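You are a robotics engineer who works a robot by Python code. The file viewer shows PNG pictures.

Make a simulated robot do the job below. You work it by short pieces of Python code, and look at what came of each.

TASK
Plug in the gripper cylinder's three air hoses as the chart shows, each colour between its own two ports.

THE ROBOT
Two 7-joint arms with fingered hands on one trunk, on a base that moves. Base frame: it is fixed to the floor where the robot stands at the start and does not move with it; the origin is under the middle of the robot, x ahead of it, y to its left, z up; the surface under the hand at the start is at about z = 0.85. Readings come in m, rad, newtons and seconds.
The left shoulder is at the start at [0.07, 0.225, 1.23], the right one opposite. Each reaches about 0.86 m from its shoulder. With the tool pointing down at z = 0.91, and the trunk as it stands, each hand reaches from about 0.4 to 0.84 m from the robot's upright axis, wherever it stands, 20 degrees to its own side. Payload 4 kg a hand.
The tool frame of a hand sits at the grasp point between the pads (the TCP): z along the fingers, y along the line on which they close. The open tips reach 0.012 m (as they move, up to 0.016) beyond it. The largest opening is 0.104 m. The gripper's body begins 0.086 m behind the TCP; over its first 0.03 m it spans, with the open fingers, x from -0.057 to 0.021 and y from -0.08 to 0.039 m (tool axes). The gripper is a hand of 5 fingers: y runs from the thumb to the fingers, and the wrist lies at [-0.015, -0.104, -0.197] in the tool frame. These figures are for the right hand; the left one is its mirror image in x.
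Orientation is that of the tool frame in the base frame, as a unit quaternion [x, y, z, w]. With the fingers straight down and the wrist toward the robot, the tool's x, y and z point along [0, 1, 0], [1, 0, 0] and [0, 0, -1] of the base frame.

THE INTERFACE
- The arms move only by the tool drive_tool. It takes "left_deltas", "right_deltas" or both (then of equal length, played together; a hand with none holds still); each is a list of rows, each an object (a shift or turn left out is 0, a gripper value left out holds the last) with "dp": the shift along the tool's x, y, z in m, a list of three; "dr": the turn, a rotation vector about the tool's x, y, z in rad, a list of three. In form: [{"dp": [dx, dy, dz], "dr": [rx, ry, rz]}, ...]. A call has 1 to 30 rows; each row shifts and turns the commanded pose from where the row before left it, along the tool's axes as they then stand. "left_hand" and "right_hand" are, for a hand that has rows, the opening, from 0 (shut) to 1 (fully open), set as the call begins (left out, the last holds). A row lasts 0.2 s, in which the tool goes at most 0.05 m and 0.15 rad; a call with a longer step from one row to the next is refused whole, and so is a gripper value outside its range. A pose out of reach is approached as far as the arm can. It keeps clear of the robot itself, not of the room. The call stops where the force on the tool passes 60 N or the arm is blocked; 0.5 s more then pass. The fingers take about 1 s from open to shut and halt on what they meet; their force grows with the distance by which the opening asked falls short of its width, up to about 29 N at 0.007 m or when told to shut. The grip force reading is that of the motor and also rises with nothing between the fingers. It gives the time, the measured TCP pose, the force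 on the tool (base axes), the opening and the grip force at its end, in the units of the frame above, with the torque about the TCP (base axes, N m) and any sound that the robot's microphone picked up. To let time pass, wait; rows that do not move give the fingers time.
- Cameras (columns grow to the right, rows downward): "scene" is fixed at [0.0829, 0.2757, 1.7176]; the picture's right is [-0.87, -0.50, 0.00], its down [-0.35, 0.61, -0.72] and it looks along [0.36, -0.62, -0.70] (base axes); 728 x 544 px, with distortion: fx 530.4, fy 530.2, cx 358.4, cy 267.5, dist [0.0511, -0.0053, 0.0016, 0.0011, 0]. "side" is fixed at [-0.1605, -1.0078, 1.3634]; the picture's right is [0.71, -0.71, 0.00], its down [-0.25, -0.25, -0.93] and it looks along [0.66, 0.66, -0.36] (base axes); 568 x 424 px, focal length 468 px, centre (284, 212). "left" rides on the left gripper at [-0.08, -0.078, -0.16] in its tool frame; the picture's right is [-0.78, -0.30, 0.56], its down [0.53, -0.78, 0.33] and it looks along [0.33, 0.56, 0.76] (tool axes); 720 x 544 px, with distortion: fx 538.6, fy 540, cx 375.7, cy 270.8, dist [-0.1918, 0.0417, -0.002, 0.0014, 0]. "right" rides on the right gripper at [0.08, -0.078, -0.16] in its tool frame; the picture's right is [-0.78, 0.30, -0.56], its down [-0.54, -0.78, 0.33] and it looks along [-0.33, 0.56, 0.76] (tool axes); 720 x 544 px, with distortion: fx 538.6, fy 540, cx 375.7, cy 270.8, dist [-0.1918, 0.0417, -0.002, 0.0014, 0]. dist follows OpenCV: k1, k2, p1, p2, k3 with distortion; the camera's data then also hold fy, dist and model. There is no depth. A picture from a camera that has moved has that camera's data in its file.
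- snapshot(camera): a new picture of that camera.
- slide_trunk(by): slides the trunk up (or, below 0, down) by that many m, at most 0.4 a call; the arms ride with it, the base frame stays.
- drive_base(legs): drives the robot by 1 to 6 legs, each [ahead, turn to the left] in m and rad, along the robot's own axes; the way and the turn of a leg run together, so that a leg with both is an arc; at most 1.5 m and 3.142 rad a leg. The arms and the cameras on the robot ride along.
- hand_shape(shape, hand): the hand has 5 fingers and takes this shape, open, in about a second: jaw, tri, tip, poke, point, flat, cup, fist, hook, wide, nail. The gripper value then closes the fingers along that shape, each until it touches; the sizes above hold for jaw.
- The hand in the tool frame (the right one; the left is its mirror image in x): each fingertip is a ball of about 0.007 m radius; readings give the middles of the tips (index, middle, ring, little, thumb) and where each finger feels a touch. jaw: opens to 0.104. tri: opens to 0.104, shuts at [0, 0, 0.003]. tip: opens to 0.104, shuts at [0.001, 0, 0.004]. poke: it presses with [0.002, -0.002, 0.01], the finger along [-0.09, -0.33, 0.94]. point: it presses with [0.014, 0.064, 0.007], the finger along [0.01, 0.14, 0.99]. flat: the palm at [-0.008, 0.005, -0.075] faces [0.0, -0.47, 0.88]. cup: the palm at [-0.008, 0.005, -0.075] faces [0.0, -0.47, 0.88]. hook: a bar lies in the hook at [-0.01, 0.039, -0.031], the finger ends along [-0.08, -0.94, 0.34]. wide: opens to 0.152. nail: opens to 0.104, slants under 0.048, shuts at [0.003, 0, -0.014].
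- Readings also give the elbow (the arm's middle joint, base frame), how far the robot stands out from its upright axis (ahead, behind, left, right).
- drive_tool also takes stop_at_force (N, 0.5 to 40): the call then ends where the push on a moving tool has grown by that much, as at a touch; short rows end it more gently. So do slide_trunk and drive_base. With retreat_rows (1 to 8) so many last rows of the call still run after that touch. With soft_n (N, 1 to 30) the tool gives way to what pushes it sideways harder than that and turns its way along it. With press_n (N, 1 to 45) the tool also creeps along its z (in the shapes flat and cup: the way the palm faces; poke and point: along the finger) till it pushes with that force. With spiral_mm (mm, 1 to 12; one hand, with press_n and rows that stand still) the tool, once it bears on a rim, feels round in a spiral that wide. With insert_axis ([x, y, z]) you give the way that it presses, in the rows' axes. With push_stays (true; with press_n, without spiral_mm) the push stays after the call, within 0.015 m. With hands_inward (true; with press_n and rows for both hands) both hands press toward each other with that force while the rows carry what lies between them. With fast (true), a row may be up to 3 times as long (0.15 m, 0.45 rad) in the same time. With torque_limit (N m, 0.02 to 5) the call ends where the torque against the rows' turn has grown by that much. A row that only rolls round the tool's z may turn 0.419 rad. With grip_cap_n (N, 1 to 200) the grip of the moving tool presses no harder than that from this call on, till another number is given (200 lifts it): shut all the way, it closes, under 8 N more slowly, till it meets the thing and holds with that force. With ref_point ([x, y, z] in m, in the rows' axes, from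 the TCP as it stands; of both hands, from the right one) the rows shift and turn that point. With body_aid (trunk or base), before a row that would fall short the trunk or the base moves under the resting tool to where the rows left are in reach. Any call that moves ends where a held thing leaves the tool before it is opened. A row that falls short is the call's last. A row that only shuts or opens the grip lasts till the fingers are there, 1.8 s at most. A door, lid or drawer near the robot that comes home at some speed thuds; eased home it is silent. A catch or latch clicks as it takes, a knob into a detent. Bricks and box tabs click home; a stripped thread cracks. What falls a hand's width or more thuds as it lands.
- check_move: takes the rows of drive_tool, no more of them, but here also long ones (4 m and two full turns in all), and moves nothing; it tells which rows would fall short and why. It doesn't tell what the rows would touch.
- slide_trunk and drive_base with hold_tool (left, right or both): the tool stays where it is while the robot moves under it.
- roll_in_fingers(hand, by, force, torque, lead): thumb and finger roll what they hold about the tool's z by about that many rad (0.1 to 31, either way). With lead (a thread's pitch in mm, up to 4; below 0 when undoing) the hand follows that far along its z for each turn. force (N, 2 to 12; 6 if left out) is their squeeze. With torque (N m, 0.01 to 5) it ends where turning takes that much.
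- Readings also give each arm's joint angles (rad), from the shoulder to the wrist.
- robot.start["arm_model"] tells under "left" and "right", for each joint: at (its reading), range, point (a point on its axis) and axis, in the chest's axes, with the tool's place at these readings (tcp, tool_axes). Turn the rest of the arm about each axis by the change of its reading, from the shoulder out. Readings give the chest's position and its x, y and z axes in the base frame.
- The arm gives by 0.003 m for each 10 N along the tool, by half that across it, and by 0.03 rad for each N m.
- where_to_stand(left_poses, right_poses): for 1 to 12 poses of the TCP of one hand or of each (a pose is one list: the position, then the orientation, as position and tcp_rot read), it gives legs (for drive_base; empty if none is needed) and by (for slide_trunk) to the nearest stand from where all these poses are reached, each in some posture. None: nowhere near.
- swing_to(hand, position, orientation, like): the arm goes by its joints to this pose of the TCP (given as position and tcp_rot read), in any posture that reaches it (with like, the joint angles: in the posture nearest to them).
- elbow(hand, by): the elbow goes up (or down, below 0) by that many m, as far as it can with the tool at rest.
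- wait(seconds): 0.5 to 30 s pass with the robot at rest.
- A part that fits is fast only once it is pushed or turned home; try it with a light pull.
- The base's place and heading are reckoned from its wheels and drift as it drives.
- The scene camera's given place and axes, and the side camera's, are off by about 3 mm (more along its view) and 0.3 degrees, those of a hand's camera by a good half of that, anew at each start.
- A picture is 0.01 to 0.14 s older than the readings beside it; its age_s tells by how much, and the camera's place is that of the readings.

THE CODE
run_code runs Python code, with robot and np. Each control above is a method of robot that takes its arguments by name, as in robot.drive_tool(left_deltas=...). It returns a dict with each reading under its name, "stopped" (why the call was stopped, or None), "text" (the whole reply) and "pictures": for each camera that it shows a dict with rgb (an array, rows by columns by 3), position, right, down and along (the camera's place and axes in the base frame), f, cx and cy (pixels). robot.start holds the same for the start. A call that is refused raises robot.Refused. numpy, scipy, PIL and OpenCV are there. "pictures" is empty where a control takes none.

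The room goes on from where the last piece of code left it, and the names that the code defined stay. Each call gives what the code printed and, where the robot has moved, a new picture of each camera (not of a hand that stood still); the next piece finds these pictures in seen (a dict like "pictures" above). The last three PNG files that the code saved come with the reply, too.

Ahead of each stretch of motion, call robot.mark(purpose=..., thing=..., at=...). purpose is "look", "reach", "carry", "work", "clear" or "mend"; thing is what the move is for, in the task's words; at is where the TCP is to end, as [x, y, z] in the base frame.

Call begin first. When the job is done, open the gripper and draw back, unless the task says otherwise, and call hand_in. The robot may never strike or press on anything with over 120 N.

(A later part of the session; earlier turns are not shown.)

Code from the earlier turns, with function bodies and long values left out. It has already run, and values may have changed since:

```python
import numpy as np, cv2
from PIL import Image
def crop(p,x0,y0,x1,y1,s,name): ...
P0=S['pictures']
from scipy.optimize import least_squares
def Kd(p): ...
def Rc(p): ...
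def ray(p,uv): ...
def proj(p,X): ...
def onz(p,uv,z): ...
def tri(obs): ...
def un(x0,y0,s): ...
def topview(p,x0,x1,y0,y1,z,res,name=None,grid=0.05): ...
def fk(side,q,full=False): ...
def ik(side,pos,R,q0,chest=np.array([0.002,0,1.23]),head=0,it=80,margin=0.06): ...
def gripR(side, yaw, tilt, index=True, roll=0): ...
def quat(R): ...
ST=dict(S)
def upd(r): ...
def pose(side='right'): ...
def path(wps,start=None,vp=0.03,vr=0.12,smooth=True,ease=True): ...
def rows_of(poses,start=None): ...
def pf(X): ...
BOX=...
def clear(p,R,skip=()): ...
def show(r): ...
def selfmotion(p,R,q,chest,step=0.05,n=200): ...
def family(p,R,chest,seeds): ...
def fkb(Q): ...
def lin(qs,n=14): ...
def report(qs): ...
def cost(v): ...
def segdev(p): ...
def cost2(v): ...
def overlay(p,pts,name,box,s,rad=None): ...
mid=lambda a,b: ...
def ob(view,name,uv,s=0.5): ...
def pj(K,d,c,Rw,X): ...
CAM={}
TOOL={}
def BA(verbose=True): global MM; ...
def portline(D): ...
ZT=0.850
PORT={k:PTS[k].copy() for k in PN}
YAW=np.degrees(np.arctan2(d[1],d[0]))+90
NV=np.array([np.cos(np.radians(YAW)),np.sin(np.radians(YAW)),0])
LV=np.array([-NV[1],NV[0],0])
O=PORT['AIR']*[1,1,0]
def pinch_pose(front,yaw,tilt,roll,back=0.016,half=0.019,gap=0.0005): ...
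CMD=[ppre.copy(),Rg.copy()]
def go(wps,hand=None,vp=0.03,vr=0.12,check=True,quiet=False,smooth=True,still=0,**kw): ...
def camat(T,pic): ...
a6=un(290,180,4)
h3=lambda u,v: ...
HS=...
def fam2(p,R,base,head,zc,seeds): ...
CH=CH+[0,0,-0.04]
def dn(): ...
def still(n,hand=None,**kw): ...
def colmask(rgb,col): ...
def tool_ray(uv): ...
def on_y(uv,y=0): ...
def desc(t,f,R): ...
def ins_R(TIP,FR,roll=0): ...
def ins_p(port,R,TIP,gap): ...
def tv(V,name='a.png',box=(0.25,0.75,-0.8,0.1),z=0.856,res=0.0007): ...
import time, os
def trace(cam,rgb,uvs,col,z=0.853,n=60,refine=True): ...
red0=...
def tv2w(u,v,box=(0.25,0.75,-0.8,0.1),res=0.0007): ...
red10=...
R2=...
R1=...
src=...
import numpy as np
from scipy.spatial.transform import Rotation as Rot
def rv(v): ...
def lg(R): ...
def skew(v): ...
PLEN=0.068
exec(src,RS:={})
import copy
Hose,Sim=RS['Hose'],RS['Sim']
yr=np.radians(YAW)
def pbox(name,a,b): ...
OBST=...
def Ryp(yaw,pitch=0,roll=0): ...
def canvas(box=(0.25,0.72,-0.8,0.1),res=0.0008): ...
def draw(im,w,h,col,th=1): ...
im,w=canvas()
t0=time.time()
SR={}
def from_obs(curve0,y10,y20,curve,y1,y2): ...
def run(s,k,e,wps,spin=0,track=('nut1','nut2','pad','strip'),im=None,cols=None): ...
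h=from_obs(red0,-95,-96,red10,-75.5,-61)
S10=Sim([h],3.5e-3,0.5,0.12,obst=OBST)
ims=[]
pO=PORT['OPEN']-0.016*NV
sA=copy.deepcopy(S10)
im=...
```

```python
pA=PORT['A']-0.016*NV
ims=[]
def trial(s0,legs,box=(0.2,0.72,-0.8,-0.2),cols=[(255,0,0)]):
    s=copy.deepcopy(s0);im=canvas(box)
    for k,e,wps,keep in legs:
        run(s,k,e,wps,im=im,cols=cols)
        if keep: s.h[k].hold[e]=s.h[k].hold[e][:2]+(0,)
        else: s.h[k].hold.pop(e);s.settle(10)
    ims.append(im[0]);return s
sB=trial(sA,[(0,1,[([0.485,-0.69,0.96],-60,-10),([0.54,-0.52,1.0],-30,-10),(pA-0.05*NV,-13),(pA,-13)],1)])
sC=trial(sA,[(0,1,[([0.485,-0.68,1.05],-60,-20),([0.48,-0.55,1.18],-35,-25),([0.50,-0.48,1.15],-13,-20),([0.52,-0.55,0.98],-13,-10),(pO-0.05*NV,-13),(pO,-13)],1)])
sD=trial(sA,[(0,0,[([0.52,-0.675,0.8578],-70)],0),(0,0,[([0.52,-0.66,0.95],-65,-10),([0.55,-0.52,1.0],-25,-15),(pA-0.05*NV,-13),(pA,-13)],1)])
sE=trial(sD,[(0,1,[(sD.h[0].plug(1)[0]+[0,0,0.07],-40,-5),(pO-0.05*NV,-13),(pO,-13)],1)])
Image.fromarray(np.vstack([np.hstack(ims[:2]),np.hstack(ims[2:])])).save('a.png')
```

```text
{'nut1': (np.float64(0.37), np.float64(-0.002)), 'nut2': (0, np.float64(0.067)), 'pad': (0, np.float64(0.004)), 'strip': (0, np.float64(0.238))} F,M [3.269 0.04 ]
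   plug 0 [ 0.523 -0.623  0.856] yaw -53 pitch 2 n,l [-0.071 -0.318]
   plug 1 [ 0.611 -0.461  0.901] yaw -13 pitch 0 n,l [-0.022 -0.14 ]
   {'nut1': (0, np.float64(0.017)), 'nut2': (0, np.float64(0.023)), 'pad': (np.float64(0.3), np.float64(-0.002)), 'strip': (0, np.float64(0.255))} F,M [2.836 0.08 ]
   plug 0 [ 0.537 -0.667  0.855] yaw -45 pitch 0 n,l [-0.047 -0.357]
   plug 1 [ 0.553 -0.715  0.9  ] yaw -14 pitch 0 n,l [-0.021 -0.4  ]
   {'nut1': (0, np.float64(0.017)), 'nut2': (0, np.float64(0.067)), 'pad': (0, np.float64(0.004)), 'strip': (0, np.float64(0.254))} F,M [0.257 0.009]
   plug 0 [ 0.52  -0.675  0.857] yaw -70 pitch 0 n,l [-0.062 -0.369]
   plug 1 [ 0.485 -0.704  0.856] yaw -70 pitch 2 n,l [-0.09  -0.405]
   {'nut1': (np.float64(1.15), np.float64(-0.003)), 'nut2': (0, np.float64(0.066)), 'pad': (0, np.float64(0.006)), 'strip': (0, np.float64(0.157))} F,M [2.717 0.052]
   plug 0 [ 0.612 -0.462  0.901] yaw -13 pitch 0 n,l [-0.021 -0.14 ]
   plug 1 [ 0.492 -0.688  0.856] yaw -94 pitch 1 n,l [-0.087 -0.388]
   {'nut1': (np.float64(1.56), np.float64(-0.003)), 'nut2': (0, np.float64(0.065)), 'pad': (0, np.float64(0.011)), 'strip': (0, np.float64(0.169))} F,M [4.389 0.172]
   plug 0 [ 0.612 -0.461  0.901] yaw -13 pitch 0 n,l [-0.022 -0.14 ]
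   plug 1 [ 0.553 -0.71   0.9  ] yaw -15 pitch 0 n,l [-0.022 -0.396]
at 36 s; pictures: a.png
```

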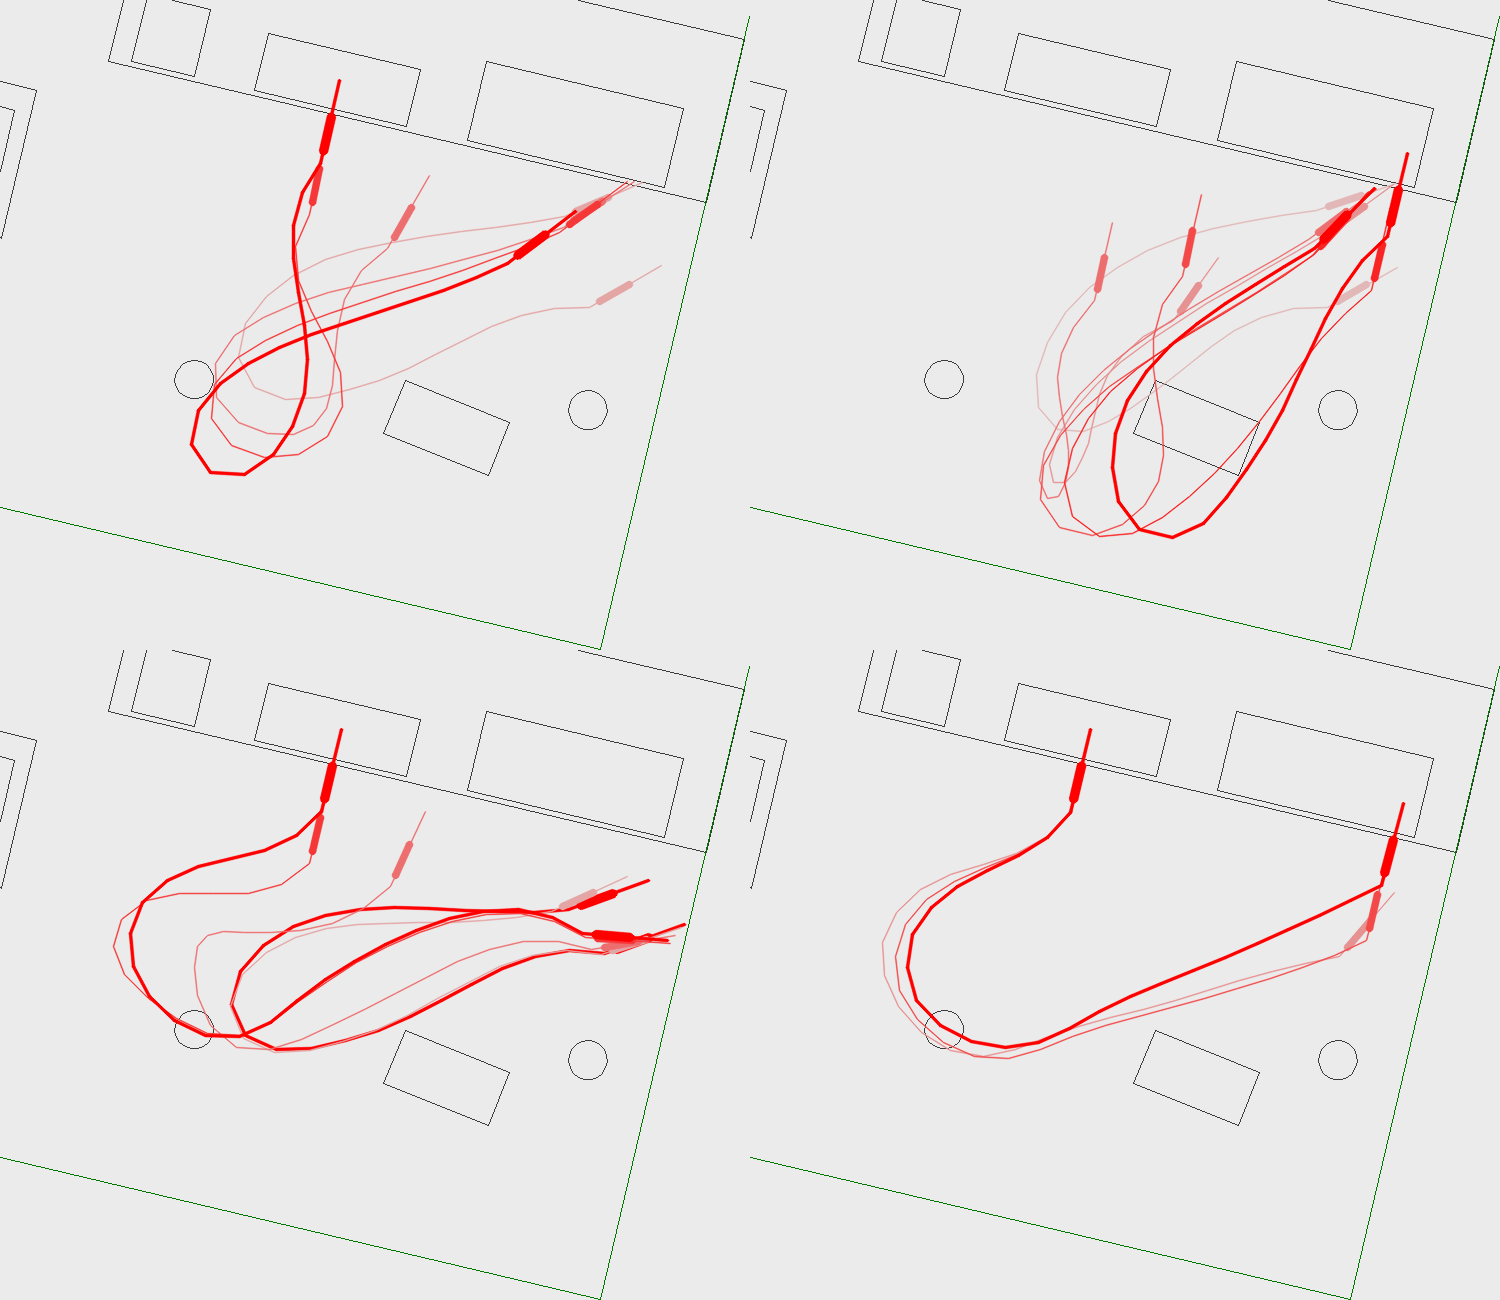

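```python
CMD[0]=TOOL['h10'][0].copy()
pg,Rg=pinch_pose(R2['f'],-61,27,0,back=0.016,gap=0.004);print(pg,clear(pg,Rg,('table',)))
p2=pg+[-0.035,-0.007,0];R2g=gripR('right',-66,24)
robot.mark(purpose='mend',thing='red air hose',at=[float(x) for x in p2])
r=go([(pg+[0,0,0.028],Rg)],hand=0.235,vp=0.015,vr=0.13,grip_cap_n=200)
r=go([(pg,Rg),(p2,Rg)],vp=0.008,smooth=False,stop_at_force=6)
if r['stopped'] is None:
    r=go([(p2+[0.001,0,0.02],Rg),(p2+[0.001,0,0.03],R2g)],vp=0.012,vr=0.05)
    r=upd(robot.hand_shape(shape='nail',hand='right'))
```

```text
[ 0.52   -0.6985  0.8643] [('cyl', (0.028, 3)), ('valve', (0.062, 15)), ('sol', (0.073, 15))]
stopped None t 38.4
  right_position [0.5204, -0.6981, 0.8925]
  right_tcp_rot [0.839, -0.493, 0.201, 0.119]
  right_contact_force [-0.1, 0.0, -0.1]
  right_torque [-0.04, 0.03, -0.03]
  right_opening 0.0261
  right_gripper_force 0.0
  right_joint angles [1.696, 0.988, -2.065, 0.887, -1.981, 1.635, -0.436]
  right_elbow [0.2647, -0.4905, 1.1346]
  chest position [0.0008, -0.0019, 1.1177]
  tips [0.0006, 0.0197, 0.0042] [-0.0006, -0.02, 0.0015]
  > right joints allow a turn about the tool's z of: [0.524, -2.269]
  cmd [ 0.52   -0.6985  0.8923] read-cmd mm [0.4 0.4 0.2] rot [-0.7  1.3  1.8]
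stopped None t 41.5
  right_position [0.4846, -0.7046, 0.8657]
  right_tcp_rot [0.839, -0.492, 0.201, 0.118]
  right_contact_force [0.2, -0.3, -0.4]
  right_torque [-0.02, 0.01, 0.01]
  right_opening 0.0261
  right_gripper_force 0.1
  right_joint angles [1.719, 1.098, -2.133, 1.051, -1.988, 1.6, -0.354]
  right_elbow [0.2355, -0.51, 1.1279]
  chest position [0.0007, -0.0002, 1.1171]
  tips [0.0006, 0.0197, 0.0042] [0.0001, -0.0203, 0.0026]
  > right joints allow a turn about the tool's z of: [3.491, -2.269]
  cmd [ 0.485  -0.7055  0.8643] read-cmd mm [-0.4  0.9  1.4] rot [0.6 0.6 3.9]
stopped None t 43.0
  right_position [0.4869, -0.7051, 0.8959]
  right_tcp_rot [0.822, -0.531, 0.173, 0.112]
  right_contact_force [0.5, 0.0, 0.4]
  right_torque [-0.02, 0.04, 0.01]
  right_opening 0.0261
  right_gripper_force 0.1
  right_joint angles [1.745, 1.047, -2.1, 0.922, -1.927, 1.696, -0.426]
  right_elbow [0.2476, -0.5018, 1.1367]
  chest position [0.0006, -0.0003, 1.1171]
  tips [0.0006, 0.0197, 0.0042] [-0.0002, -0.0198, 0.0022]
  > right joints allow a turn about the tool's z of: [0.698, -2.443]
  cmd [ 0.486  -0.7055  0.8943] read-cmd mm [0.9 0.4 1.6] rot [3.3 1.9 4.7]
at 44 s; pictures: scene, right, side
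```

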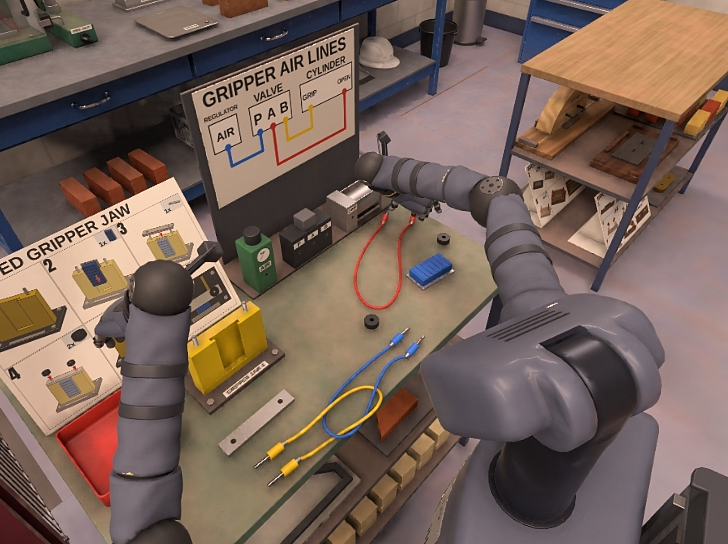

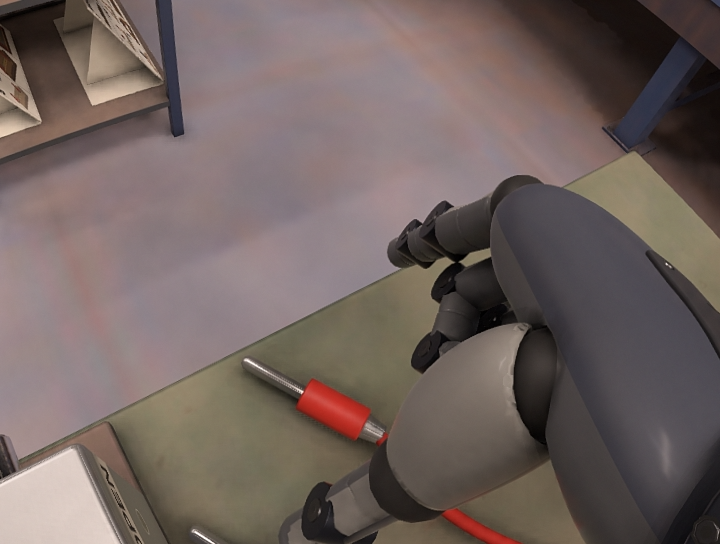

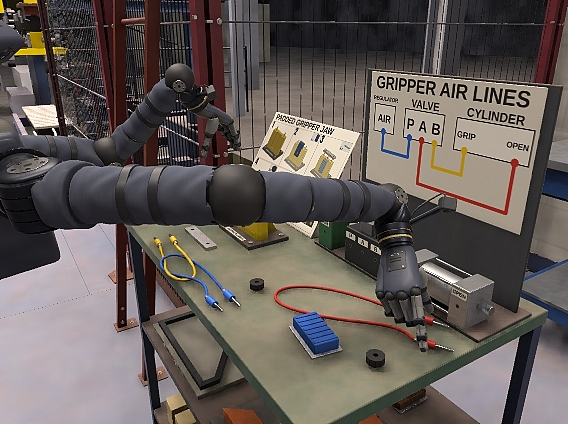

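```python
V11=dict(seen);T11=pose()
RB,LB,LT=0.0075,0.028,0.0272
def contour_pts(rgb,col,uv,thr=None,win=70,up=4):
    x0,y0=max(0,int(uv[0]-win)),max(0,int(uv[1]-win));m=colmask(rgb,col)[y0:int(uv[1]+win),x0:int(uv[0]+win)].astype('f4')
    m=cv2.resize(m,None,fx=up,fy=up,interpolation=cv2.INTER_LINEAR)
    thr={'red':0.36,'blue':0.2,'yellow':0.42}[col] if thr is None else thr
    cs_,_=cv2.findContours((m>thr).astype('u1'),cv2.RETR_EXTERNAL,cv2.CHAIN_APPROX_NONE)
    P=np.vstack([c[:,0] for c in cs_ if len(c)>60]).astype(float);return (P+.5)/up-.5+[x0,y0]
def hull_of(cam,F,a):
    u=np.cross(a,[0.1,0.2,1]);u/=np.linalg.norm(u);v=np.cross(a,u);t=np.linspace(0,2*np.pi,40,endpoint=False)[:,None]
    c=RB*(np.cos(t)*u+np.sin(t)*v);return cv2.convexHull(proj(cam,np.vstack([F+c,F-a*LB+c])).astype('f4'))
def sdist(hull,P):
    A=hull[:,0].astype(float);B=np.roll(A,-1,0);d=B-A;L=np.linalg.norm(d,axis=1);k=L>1e-3;n=np.c_[d[:,1],-d[:,0]][k]/L[k,None];A=A[k]
    if ((A.mean(0)-A)*n).sum(1).mean()>0:n=-n
    return (P@n.T-(A*n).sum(1)).max(1)
def fit_table(cam,col,F0,yaw0,z=0.8577,name=None):
    P=contour_pts(cam['rgb'],col,proj(cam,F0))[::3]
    def mk(x): return np.array([x[0],x[1],z]),np.array([np.cos(x[2]),np.sin(x[2]),0])
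    x=np.array([F0[0],F0[1],np.radians(yaw0)])
    for sc_ in (6,2,0.7):
        d=sdist(hull_of(cam,*mk(x)),P);Q=P[np.abs(d)<4*sc_]
        x=least_squares(lambda x:sdist(hull_of(cam,*mk(x)),Q),x,loss='cauchy',f_scale=sc_,x_scale=[1e-3,1e-3,.03],diff_step=1e-4).x
    F,a=mk(x)
    if name: show_fit(cam,F,a,name,P)
    return F,np.degrees(x[2])
def show_fit(cam,F,a,name,P=None,extra=(),half=110,s=5):
    c=proj(cam,F+a*0.005).astype(int);x0,y0=max(0,c[0]-half),max(0,c[1]-half+25)
    im=cv2.resize(cam['rgb'][y0:y0+2*half-50,x0:x0+2*half],None,fx=s,fy=s,interpolation=cv2.INTER_CUBIC);w=lambda U:np.round((np.array(U)-[x0,y0]+.5)*s-.5).astype(np.int32)
    cv2.polylines(im,[w(hull_of(cam,F,a)[:,0])],True,(0,255,0),1)
    T=F+a*LT;cv2.circle(im,tuple(int(k) for k in w(proj(cam,T))),int(0.0028*cam['f']/((T-cam['position'])@cam['along'])*s),(0,255,255),1)
    for X in extra: cv2.drawMarker(im,tuple(int(k) for k in w(proj(cam,X))),(255,0,255),cv2.MARKER_CROSS,14,1)
    Image.fromarray(im).save(name);print('origin',x0,y0)
def best_pose(V):
    p,R=pose();c=V['right'];E=EE
    Rw=Rc(c).T@rv(-E[3:]);cp=c['position']-Rw@E[:3];R2_=Rw@MM[1].T
    Rm=R@rv(lg(R.T@R2_)/2);return (p+cp-Rm@MM[0])/2,Rm
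EE=np.array([-2.0,1.2,2.3,-0.9,1.6,-1.5])*1e-3
T11=best_pose(V11);print(T11[0]-CMD[0],lg(T11[1]@CMD[1].T))
c=camat(T11,V11['right'])
F,y=fit_table(c,'red',onz(c,(305,392),0.8577),-75,name='a.png');print(F,y)
tv(V11,'b.png',box=(0.3,0.7,-0.8,-0.25),res=0.0006)
```

```text
[0.0004 0.0002 0.0011] [0.0022 0.0021 0.0036]
origin 183 302
[ 0.4963 -0.7221  0.8577] -73.56736725981094
at 44 s; pictures: a.png, b.png
```

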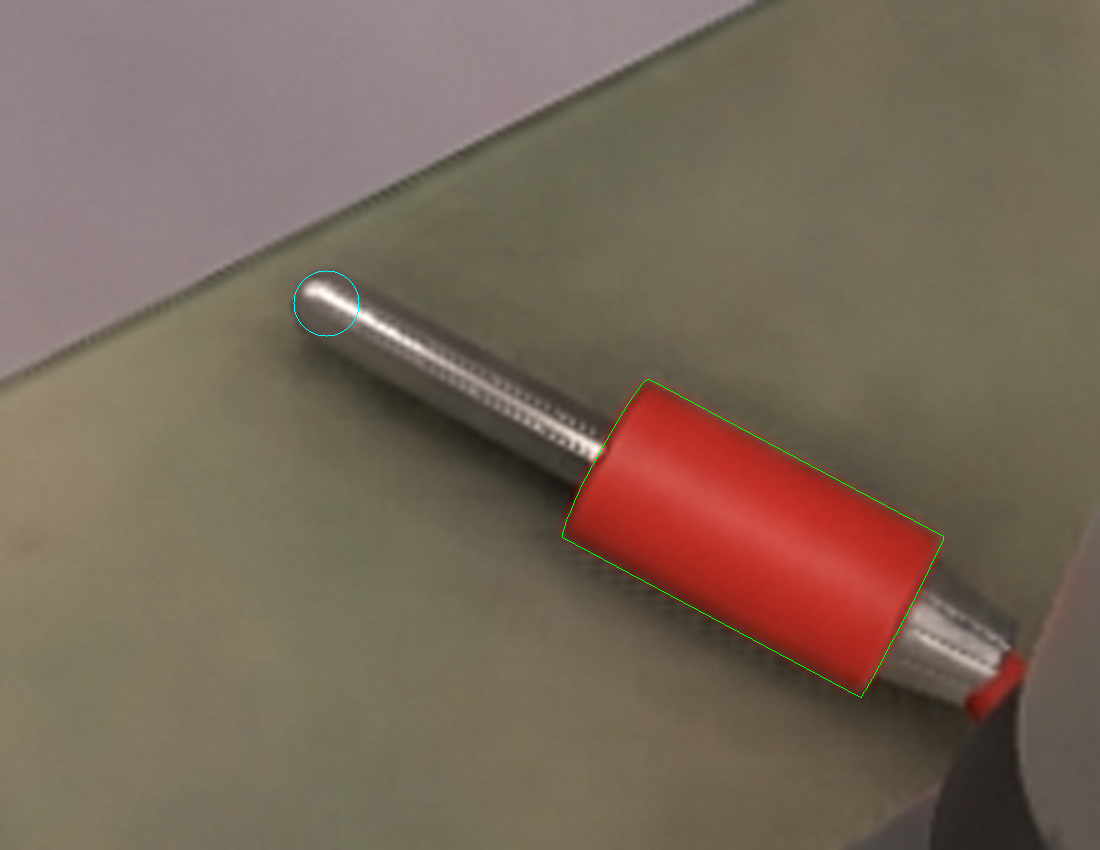

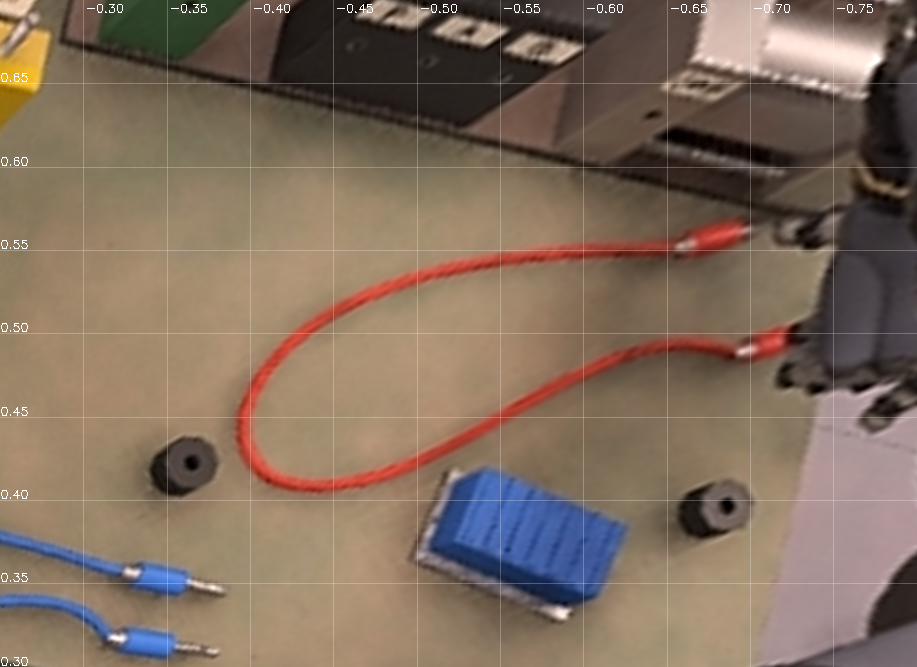

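```python
for nm,uv,xs in [('midDIP',a6(540,685),(-0.003,-0.005)),('midPIP',a6(625,415),(-0.003,-0.005,-0.007))]:
    o,v=tool_ray(uv)
    for x in xs: print(nm,o+v*(x-o[0])/v[0])
NP=np.array([0.002,-0.001,-0.0145])
HS_tip=HS
HS=[([0.002,-.022,-.0145],.0075),([0.002,.02,-.0145],.0075),([0.001,-.045,-.021],.009),([.003,-.043,-.055],.014),([.003,-.04,-.085],.02),([.002,.036,-.0185],.008),([.003,.05,-.039],.009),([.012,.02,-.08],.012),([-.015,.03,-.038],.011),([-.033,.028,-.044],.011),([-.048,.022,-.056],.01),([-.015,-.055,-.125],.034),([-.045,-.01,-.09],.013),([.08,-.078,-.16],.028),([-.015,-.071,-.153],.042),([-.015,-.104,-.197],.052)]
def nail_pose(front,yaw,tilt,roll=0,back=0.017,h=0.0085):
    a=np.array([np.cos(np.radians(yaw)),np.sin(np.radians(yaw)),0]);R=gripR('right',yaw,tilt,True,roll)
    m=np.array(front)-a*back;m[2]=ZT+h
    return m-R@NP,R
CMD[:]=[T11[0].copy(),T11[1].copy()]
for tilt in [8,12,16,20]:
    p,R=nail_pose(F,y,tilt)
    c=robot.check_move(right_deltas=rows_of(path([(p+[0,0,0.03],R),(p,R)],start=CMD),CMD))['text']
    print(tilt,p,clear(p,R,('table',))[0],c.split('\n')[0][:200],ik('right',p,R,ST['right_joint angles'],chest=CH)[0].round(2))
```

```text
midDIP [-0.003   0.0034 -0.0296]
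midDIP [-0.005   0.0054 -0.0264]
midPIP [-0.003   0.0305 -0.0307]
midPIP [-0.005   0.033  -0.0275]
midPIP [-0.007   0.0356 -0.0244]
8 [ 0.4906 -0.7061  0.8439] ('cyl', (0.024, 11)) right hand would fall short: row 4 (row 4: the arm is stretched; short by 0.016 m and 0.035 rad; no clear posture reaches the last pose from here; it does with the base 0.1 m ahead and 0.0 to the left [ 1.48  0.86 -1.86  0.39 -1.8   1.74 -0.73]
12 [ 0.4909 -0.7071  0.8439] ('cyl', (0.025, 14)) right hand would fall short: row 4 (row 4: the arm is stretched; short by 0.009 m and 0.017 rad; no clear posture reaches the last pose from here; it does with the base 0.1 m ahead and 0.0 to the left [ 1.42  0.74 -1.78  0.15 -1.89  1.7  -0.8 ]
16 [ 0.4911 -0.7081  0.844 ] ('cyl', (0.026, 14)) every row is in reach [ 1.43  0.76 -1.8   0.23 -1.92  1.68 -0.72]
20 [ 0.4914 -0.709   0.8442] ('cyl', (0.026, 14)) every row is in reach [ 1.46  0.86 -1.84  0.47 -1.93  1.68 -0.54]
at 44 s; pictures: scene, side
```

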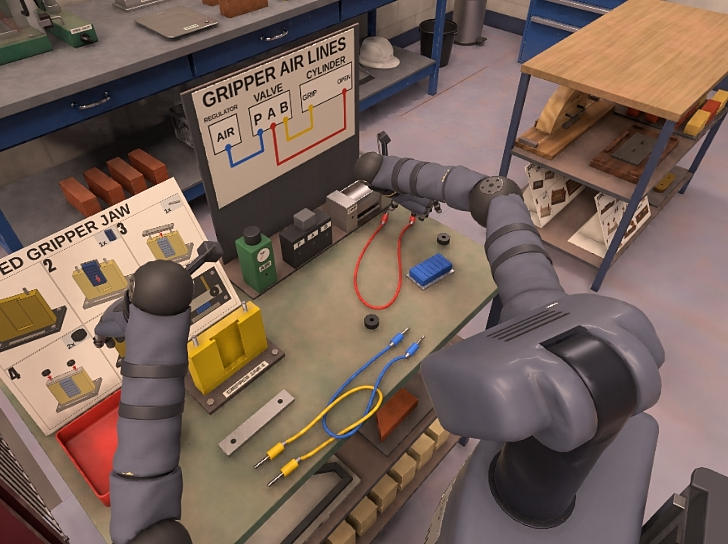

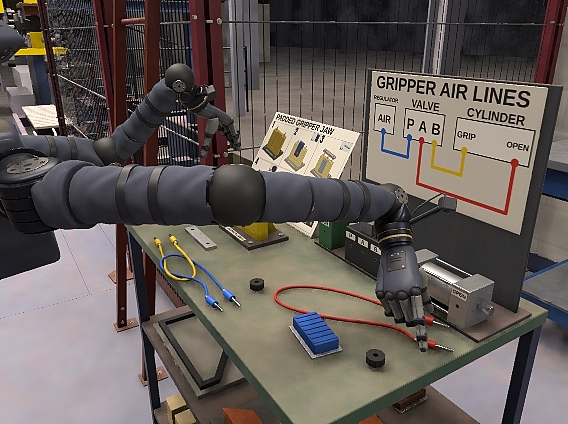

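```python
pg,Rg=nail_pose(F,y+2,17,0,back=0.020)
robot.mark(purpose='reach',thing='red air hose',at=[float(x) for x in pg])
r=go([(pg+[0,0,0.022],Rg)],hand=0.21,vp=0.008,vr=0.03,still=2)
print(r['right_fingertips'])
```

```text
stopped None t 46.2
  right_position [0.4897, -0.7059, 0.866]
  right_tcp_rot [0.803, -0.577, 0.122, 0.089]
  right_contact_force [0.0, 0.9, -0.3]
  right_torque [0.0, -0.02, -0.03]
  right_opening 0.0224
  right_gripper_force 0.0
  right_joint angles [1.592, 0.895, -2.049, 0.562, -1.782, 1.693, -0.572]
  right_elbow [0.29, -0.4725, 1.1117]
  chest position [0.0007, -0.0003, 1.1171]
  tips [0.0031, 0.0183, -0.0135] [0.0022, -0.019, -0.0156]
  > right_mean force: [0.17, 0.11, -0.08]
  > right joints allow a turn about the tool's z of: [0.0, -2.443]
  cmd [ 0.4898 -0.7057  0.866 ] read-cmd mm [-0.1 -0.2 -0. ] rot [-6.7  0.   2.6]
[[0.0031, 0.0183, -0.0135], [-0.0098, -0.0045, -0.0469], [-0.0252, -0.0069, -0.0546], [-0.0366, -0.0075, -0.062], [0.0022, -0.019, -0.0156]]
at 46 s; pictures: scene, right, side
```

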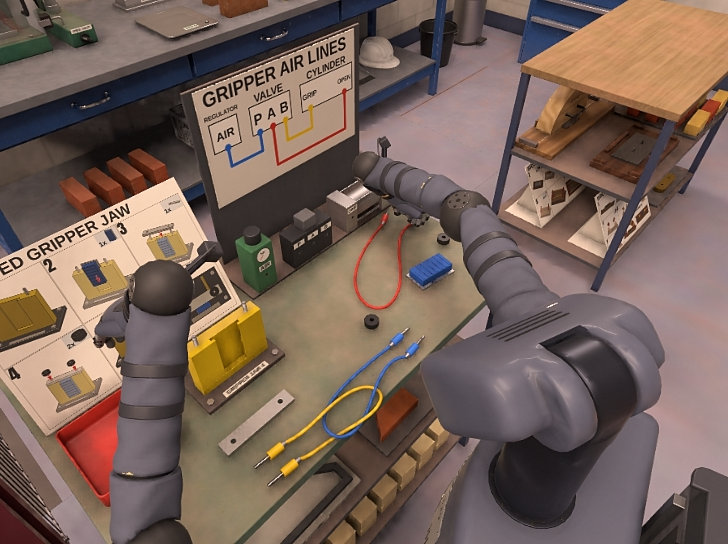

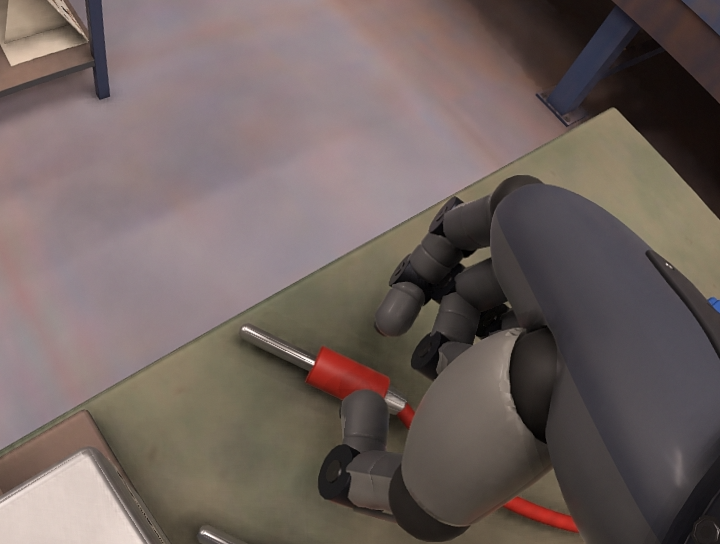

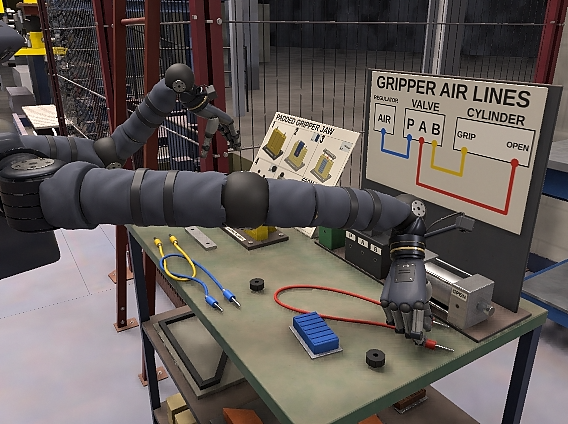

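```python
V12=dict(seen);T12=best_pose(V12);print(T12[0]-CMD[0],lg(T12[1]@CMD[1].T))
c=camat(T12,V12['right'])
F2,y2=fit_table(c,'red',F,y,name='a.png');print(F2,y2,F2-F)
crop(V12['side'],370,270,470,370,10,'b.png')
```

```text
[ 0.0006 -0.0004  0.0004] [-0.0066 -0.      0.0022]
origin 191 272
[ 0.4968 -0.7227  0.8577] -74.09655840594893 [ 0.0005 -0.0006  0.    ]
at 46 s; pictures: a.png, b.png
```

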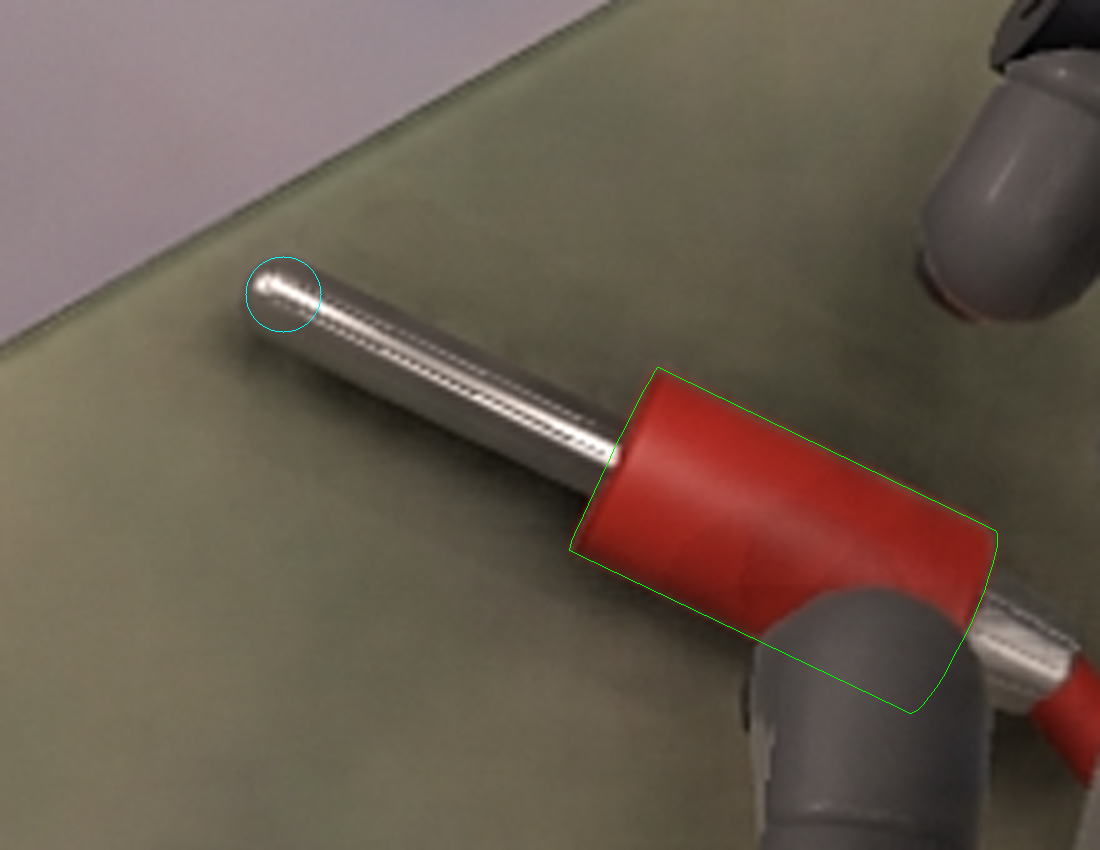

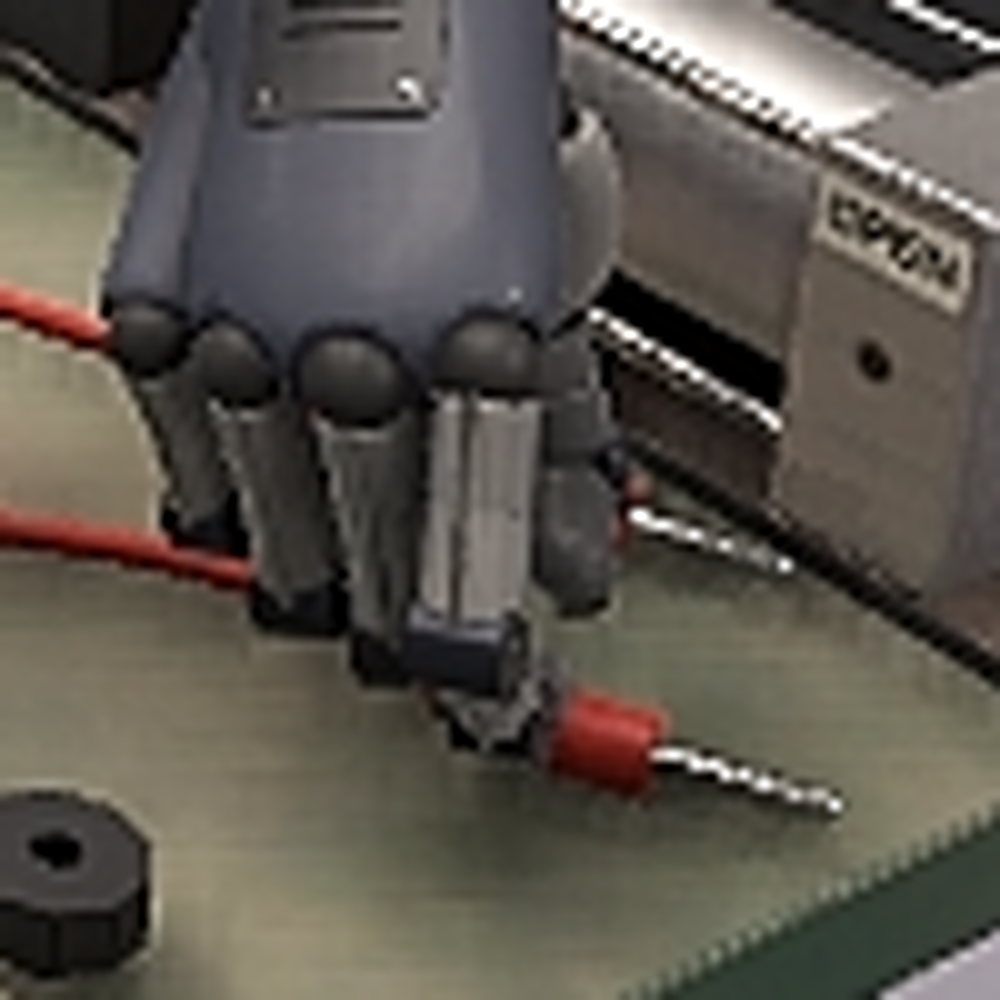

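```python
r=go([(pg+[0,0,-0.002],Rg)],vp=0.005,stop_at_force=3.0)
if r['right_position'][2]<pg[2]+0.004:
    r=still(4,hand=0.0,grip_cap_n=6,press_n=3,insert_axis=dn())
```

```text
stopped stopped in row 6 (right hand): the force on the tool changed by as much as was asked; the commanded pose now lies on the row's line, as far along as the tool got t 48.1
  right_position [0.4886, -0.7059, 0.8438]
  right_tcp_rot [0.803, -0.577, 0.122, 0.089]
  right_contact_force [1.0, -0.3, 0.5]
  right_torque [0.01, -0.02, 0.02]
  right_opening 0.0221
  right_gripper_force 0.0
  right_joint angles [1.532, 0.874, -2.039, 0.517, -1.763, 1.655, -0.574]
  right_elbow [0.2992, -0.467, 1.0992]
  chest position [0.0006, -0.0002, 1.1171]
  tips [0.0027, 0.0188, -0.0129] [0.0022, -0.019, -0.0156]
  > right_touch: [-, -, -, -, [-0.0029, -0.0217, -0.0071]]
  > right joints allow a turn about the tool's z of: [0.0, -2.443]
  > stopped in row 6 (right hand): the force on the tool changed by as much as was asked; the commanded pose now lies on the row's line, as far along as the tool got
  cmd [ 0.4886 -0.7059  0.8438] read-cmd mm [0. 0. 0.] rot [-6.7  0.   2.6]
stopped None t 50.2
  right_position [0.4883, -0.7052, 0.8427]
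  right_tcp_rot [0.803, -0.576, 0.123, 0.089]
  right_contact_force [-0.1, 1.3, 2.1]
  right_torque [0.0, 0.03, -0.04]
  right_opening 0.0105
  right_gripper_force 6.5
  right_joint angles [1.529, 0.871, -2.037, 0.511, -1.763, 1.653, -0.576]
  right_elbow [0.2965, -0.4672, 1.098]
  chest position [0.0004, 0.0002, 1.1172]
  tips [0.0046, 0.0109, -0.0141] [0.0038, -0.0139, -0.0157]
  > right_mean force: [0.09, 0.55, 3.16]
  > right_touch: [[0.0017, 0.0094, -0.0119], -, -, -, [0.0011, -0.0087, -0.0137]]
  > right joints allow a turn about the tool's z of: [0.0, -2.443]
at 50 s; pictures: scene, right, side
```

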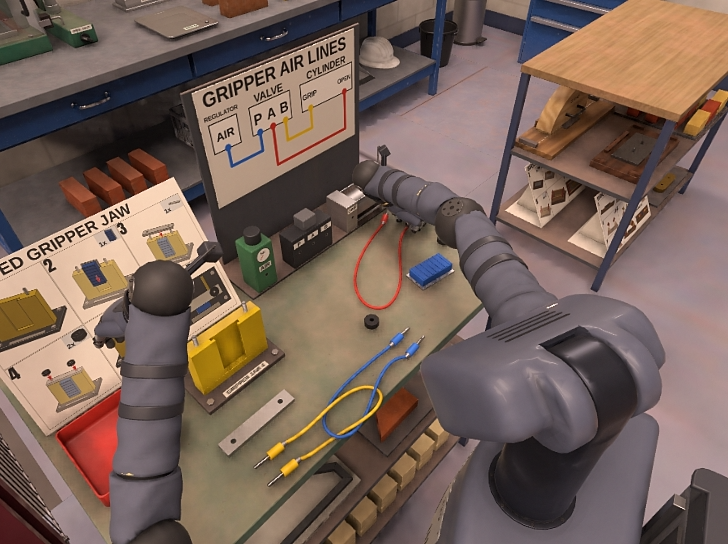

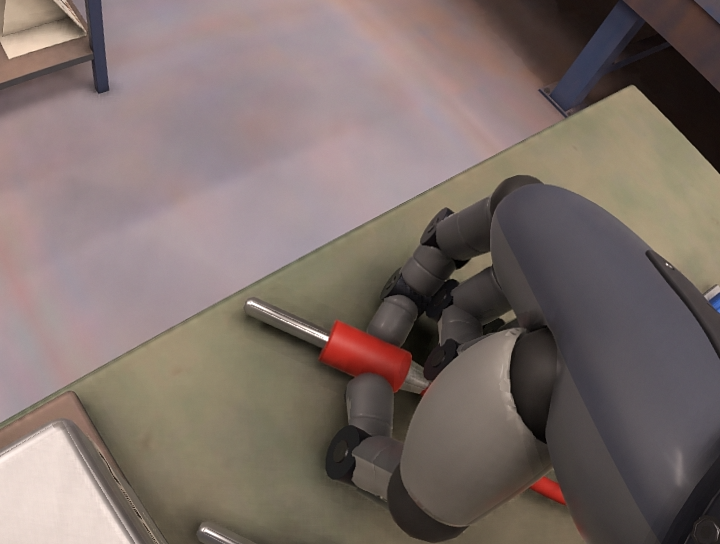

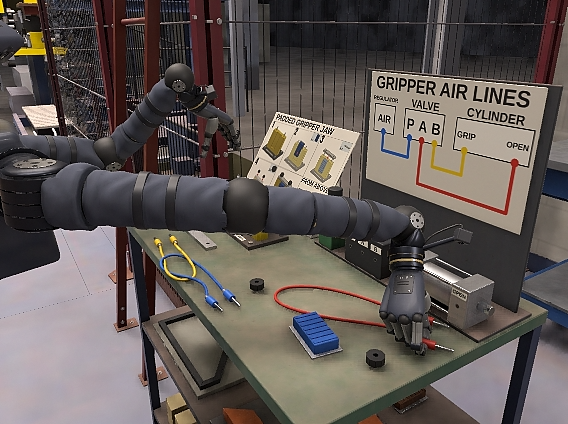

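```python
V13=dict(seen);T13=best_pose(V13)
c=camat(T13,V13['right'])
F3,y3=fit_table(c,'red',F2,y2,name='b.png');print(F3,y3)
def toolcam(rgb): return dict(P0['right'],rgb=rgb,position=MM[0],right=MM[1][:,0],down=MM[1][:,1],along=MM[1][:,2])
aT=T13[1].T@np.array([np.cos(np.radians(y3)),np.sin(np.radians(y3)),0]);FT0=T13[1].T@(F3-T13[0]);print('in tool',FT0,aT)
CMD[:]=[T13[0]+[0,0,-0.0005],T13[1].copy()]
robot.mark(purpose='carry',thing='red air hose',at=[float(x) for x in PORT['A']-0.07*NV])
r=go([(CMD[0]+[0,0,0.03],CMD[1])],vp=0.008,hand=0.0,grip_cap_n=15,still=2)
```

```text
origin 203 248
[ 0.4954 -0.7219  0.8577] -72.12183401820784
in tool [ 0.0217 -0.0009 -0.0093] [0.954  0.0123 0.2997]
stopped None t 51.7
  right_position [0.4884, -0.7055, 0.8711]
  right_tcp_rot [0.801, -0.58, 0.118, 0.087]
  right_contact_force [-0.6, 0.6, -0.9]
  right_torque [-0.02, 0.01, 0.0]
  right_opening 0.0097
  right_gripper_force 6.5
  right_joint angles [1.597, 0.888, -2.042, 0.541, -1.782, 1.709, -0.59]
  right_elbow [0.2914, -0.4698, 1.1106]
  chest position [0.0007, -0.0004, 1.1171]
  tips [0.0033, 0.0116, -0.0124] [0.0024, -0.0148, -0.0151]
  > right_mean force: [0.39, 0.13, -0.03]
  > right_touch: [[0.0029, 0.0074, -0.014], -, -, -, [0.0018, -0.0083, -0.0146]]
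  > right joints allow a turn about the tool's z of: [0.175, -2.443]
  cmd [ 0.4888 -0.7053  0.8719] read-cmd mm [-0.4 -0.2 -0.8] rot [ 9.5  3.1 -7.4]
at 52 s; pictures: scene, right, side, b.png
```

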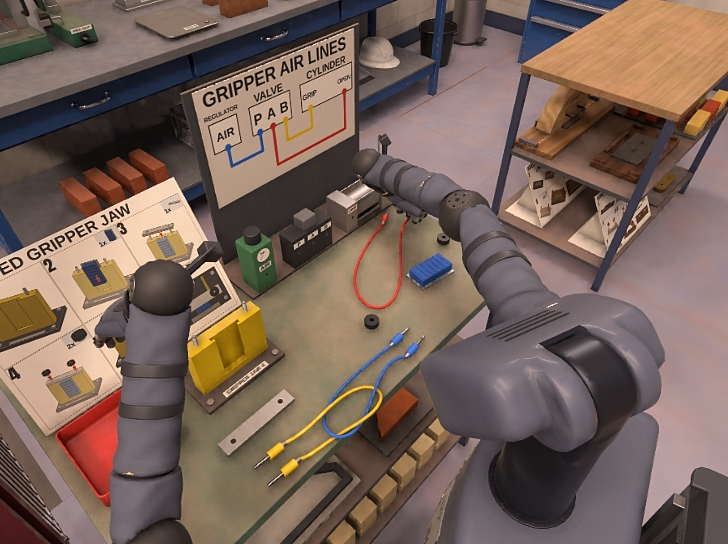

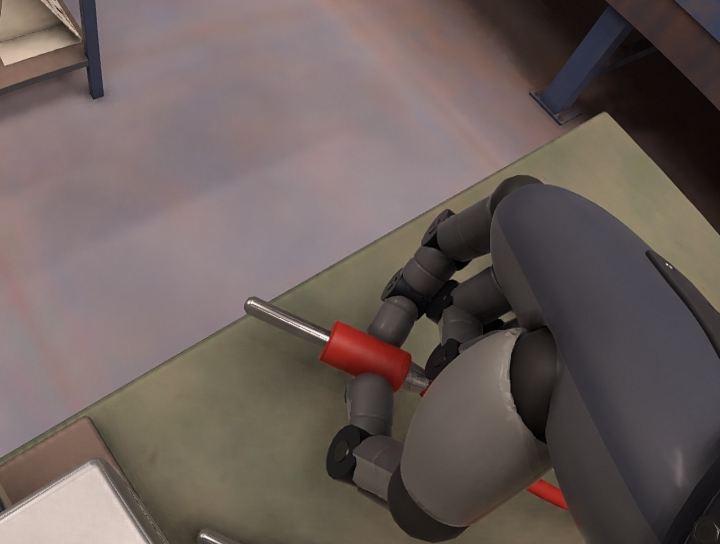

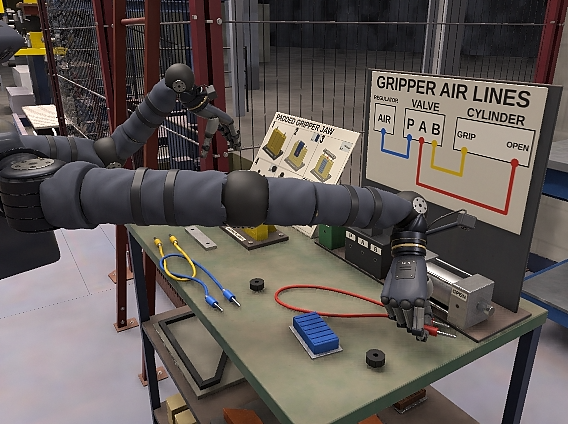

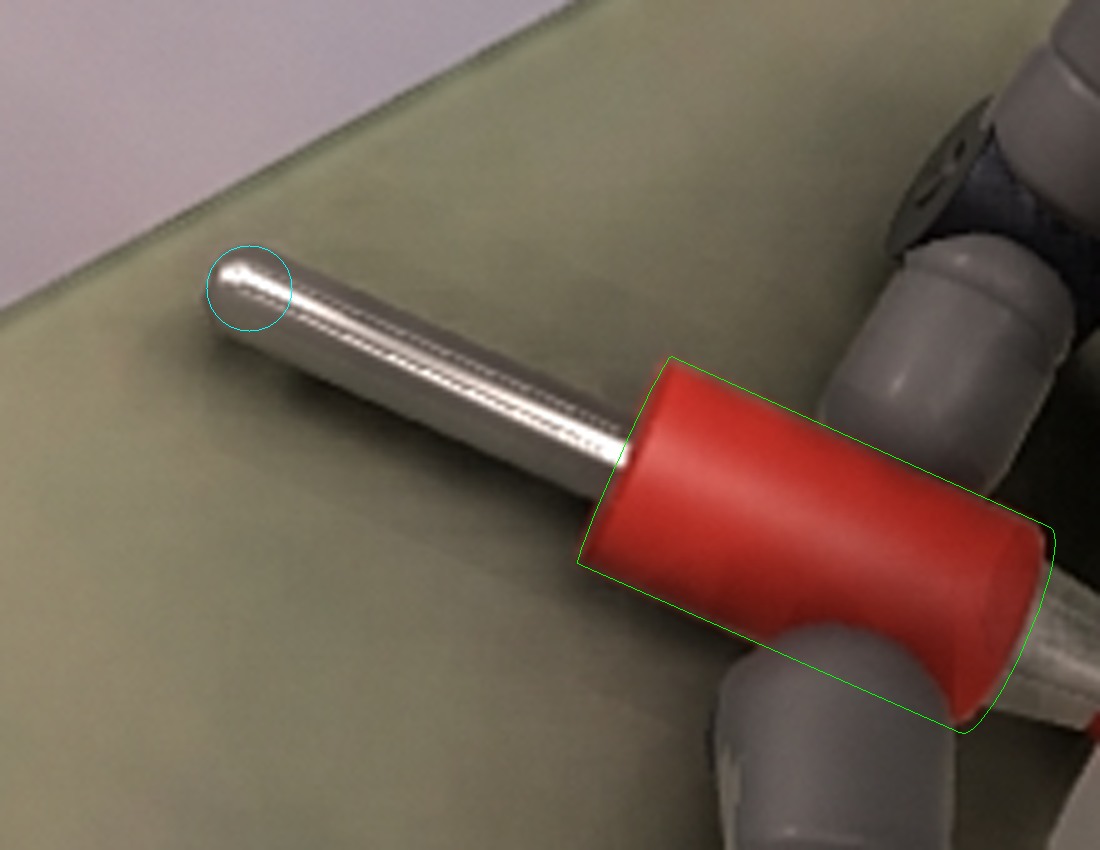

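```python
V14=dict(seen);T14=best_pose(V14)
show_fit(toolcam(V14['right']['rgb']),FT0,aT,'a.png')
crop(V14['side'],370,270,470,370,10,'b.png')
```

```text
origin 203 248
at 52 s; pictures: a.png, b.png
```

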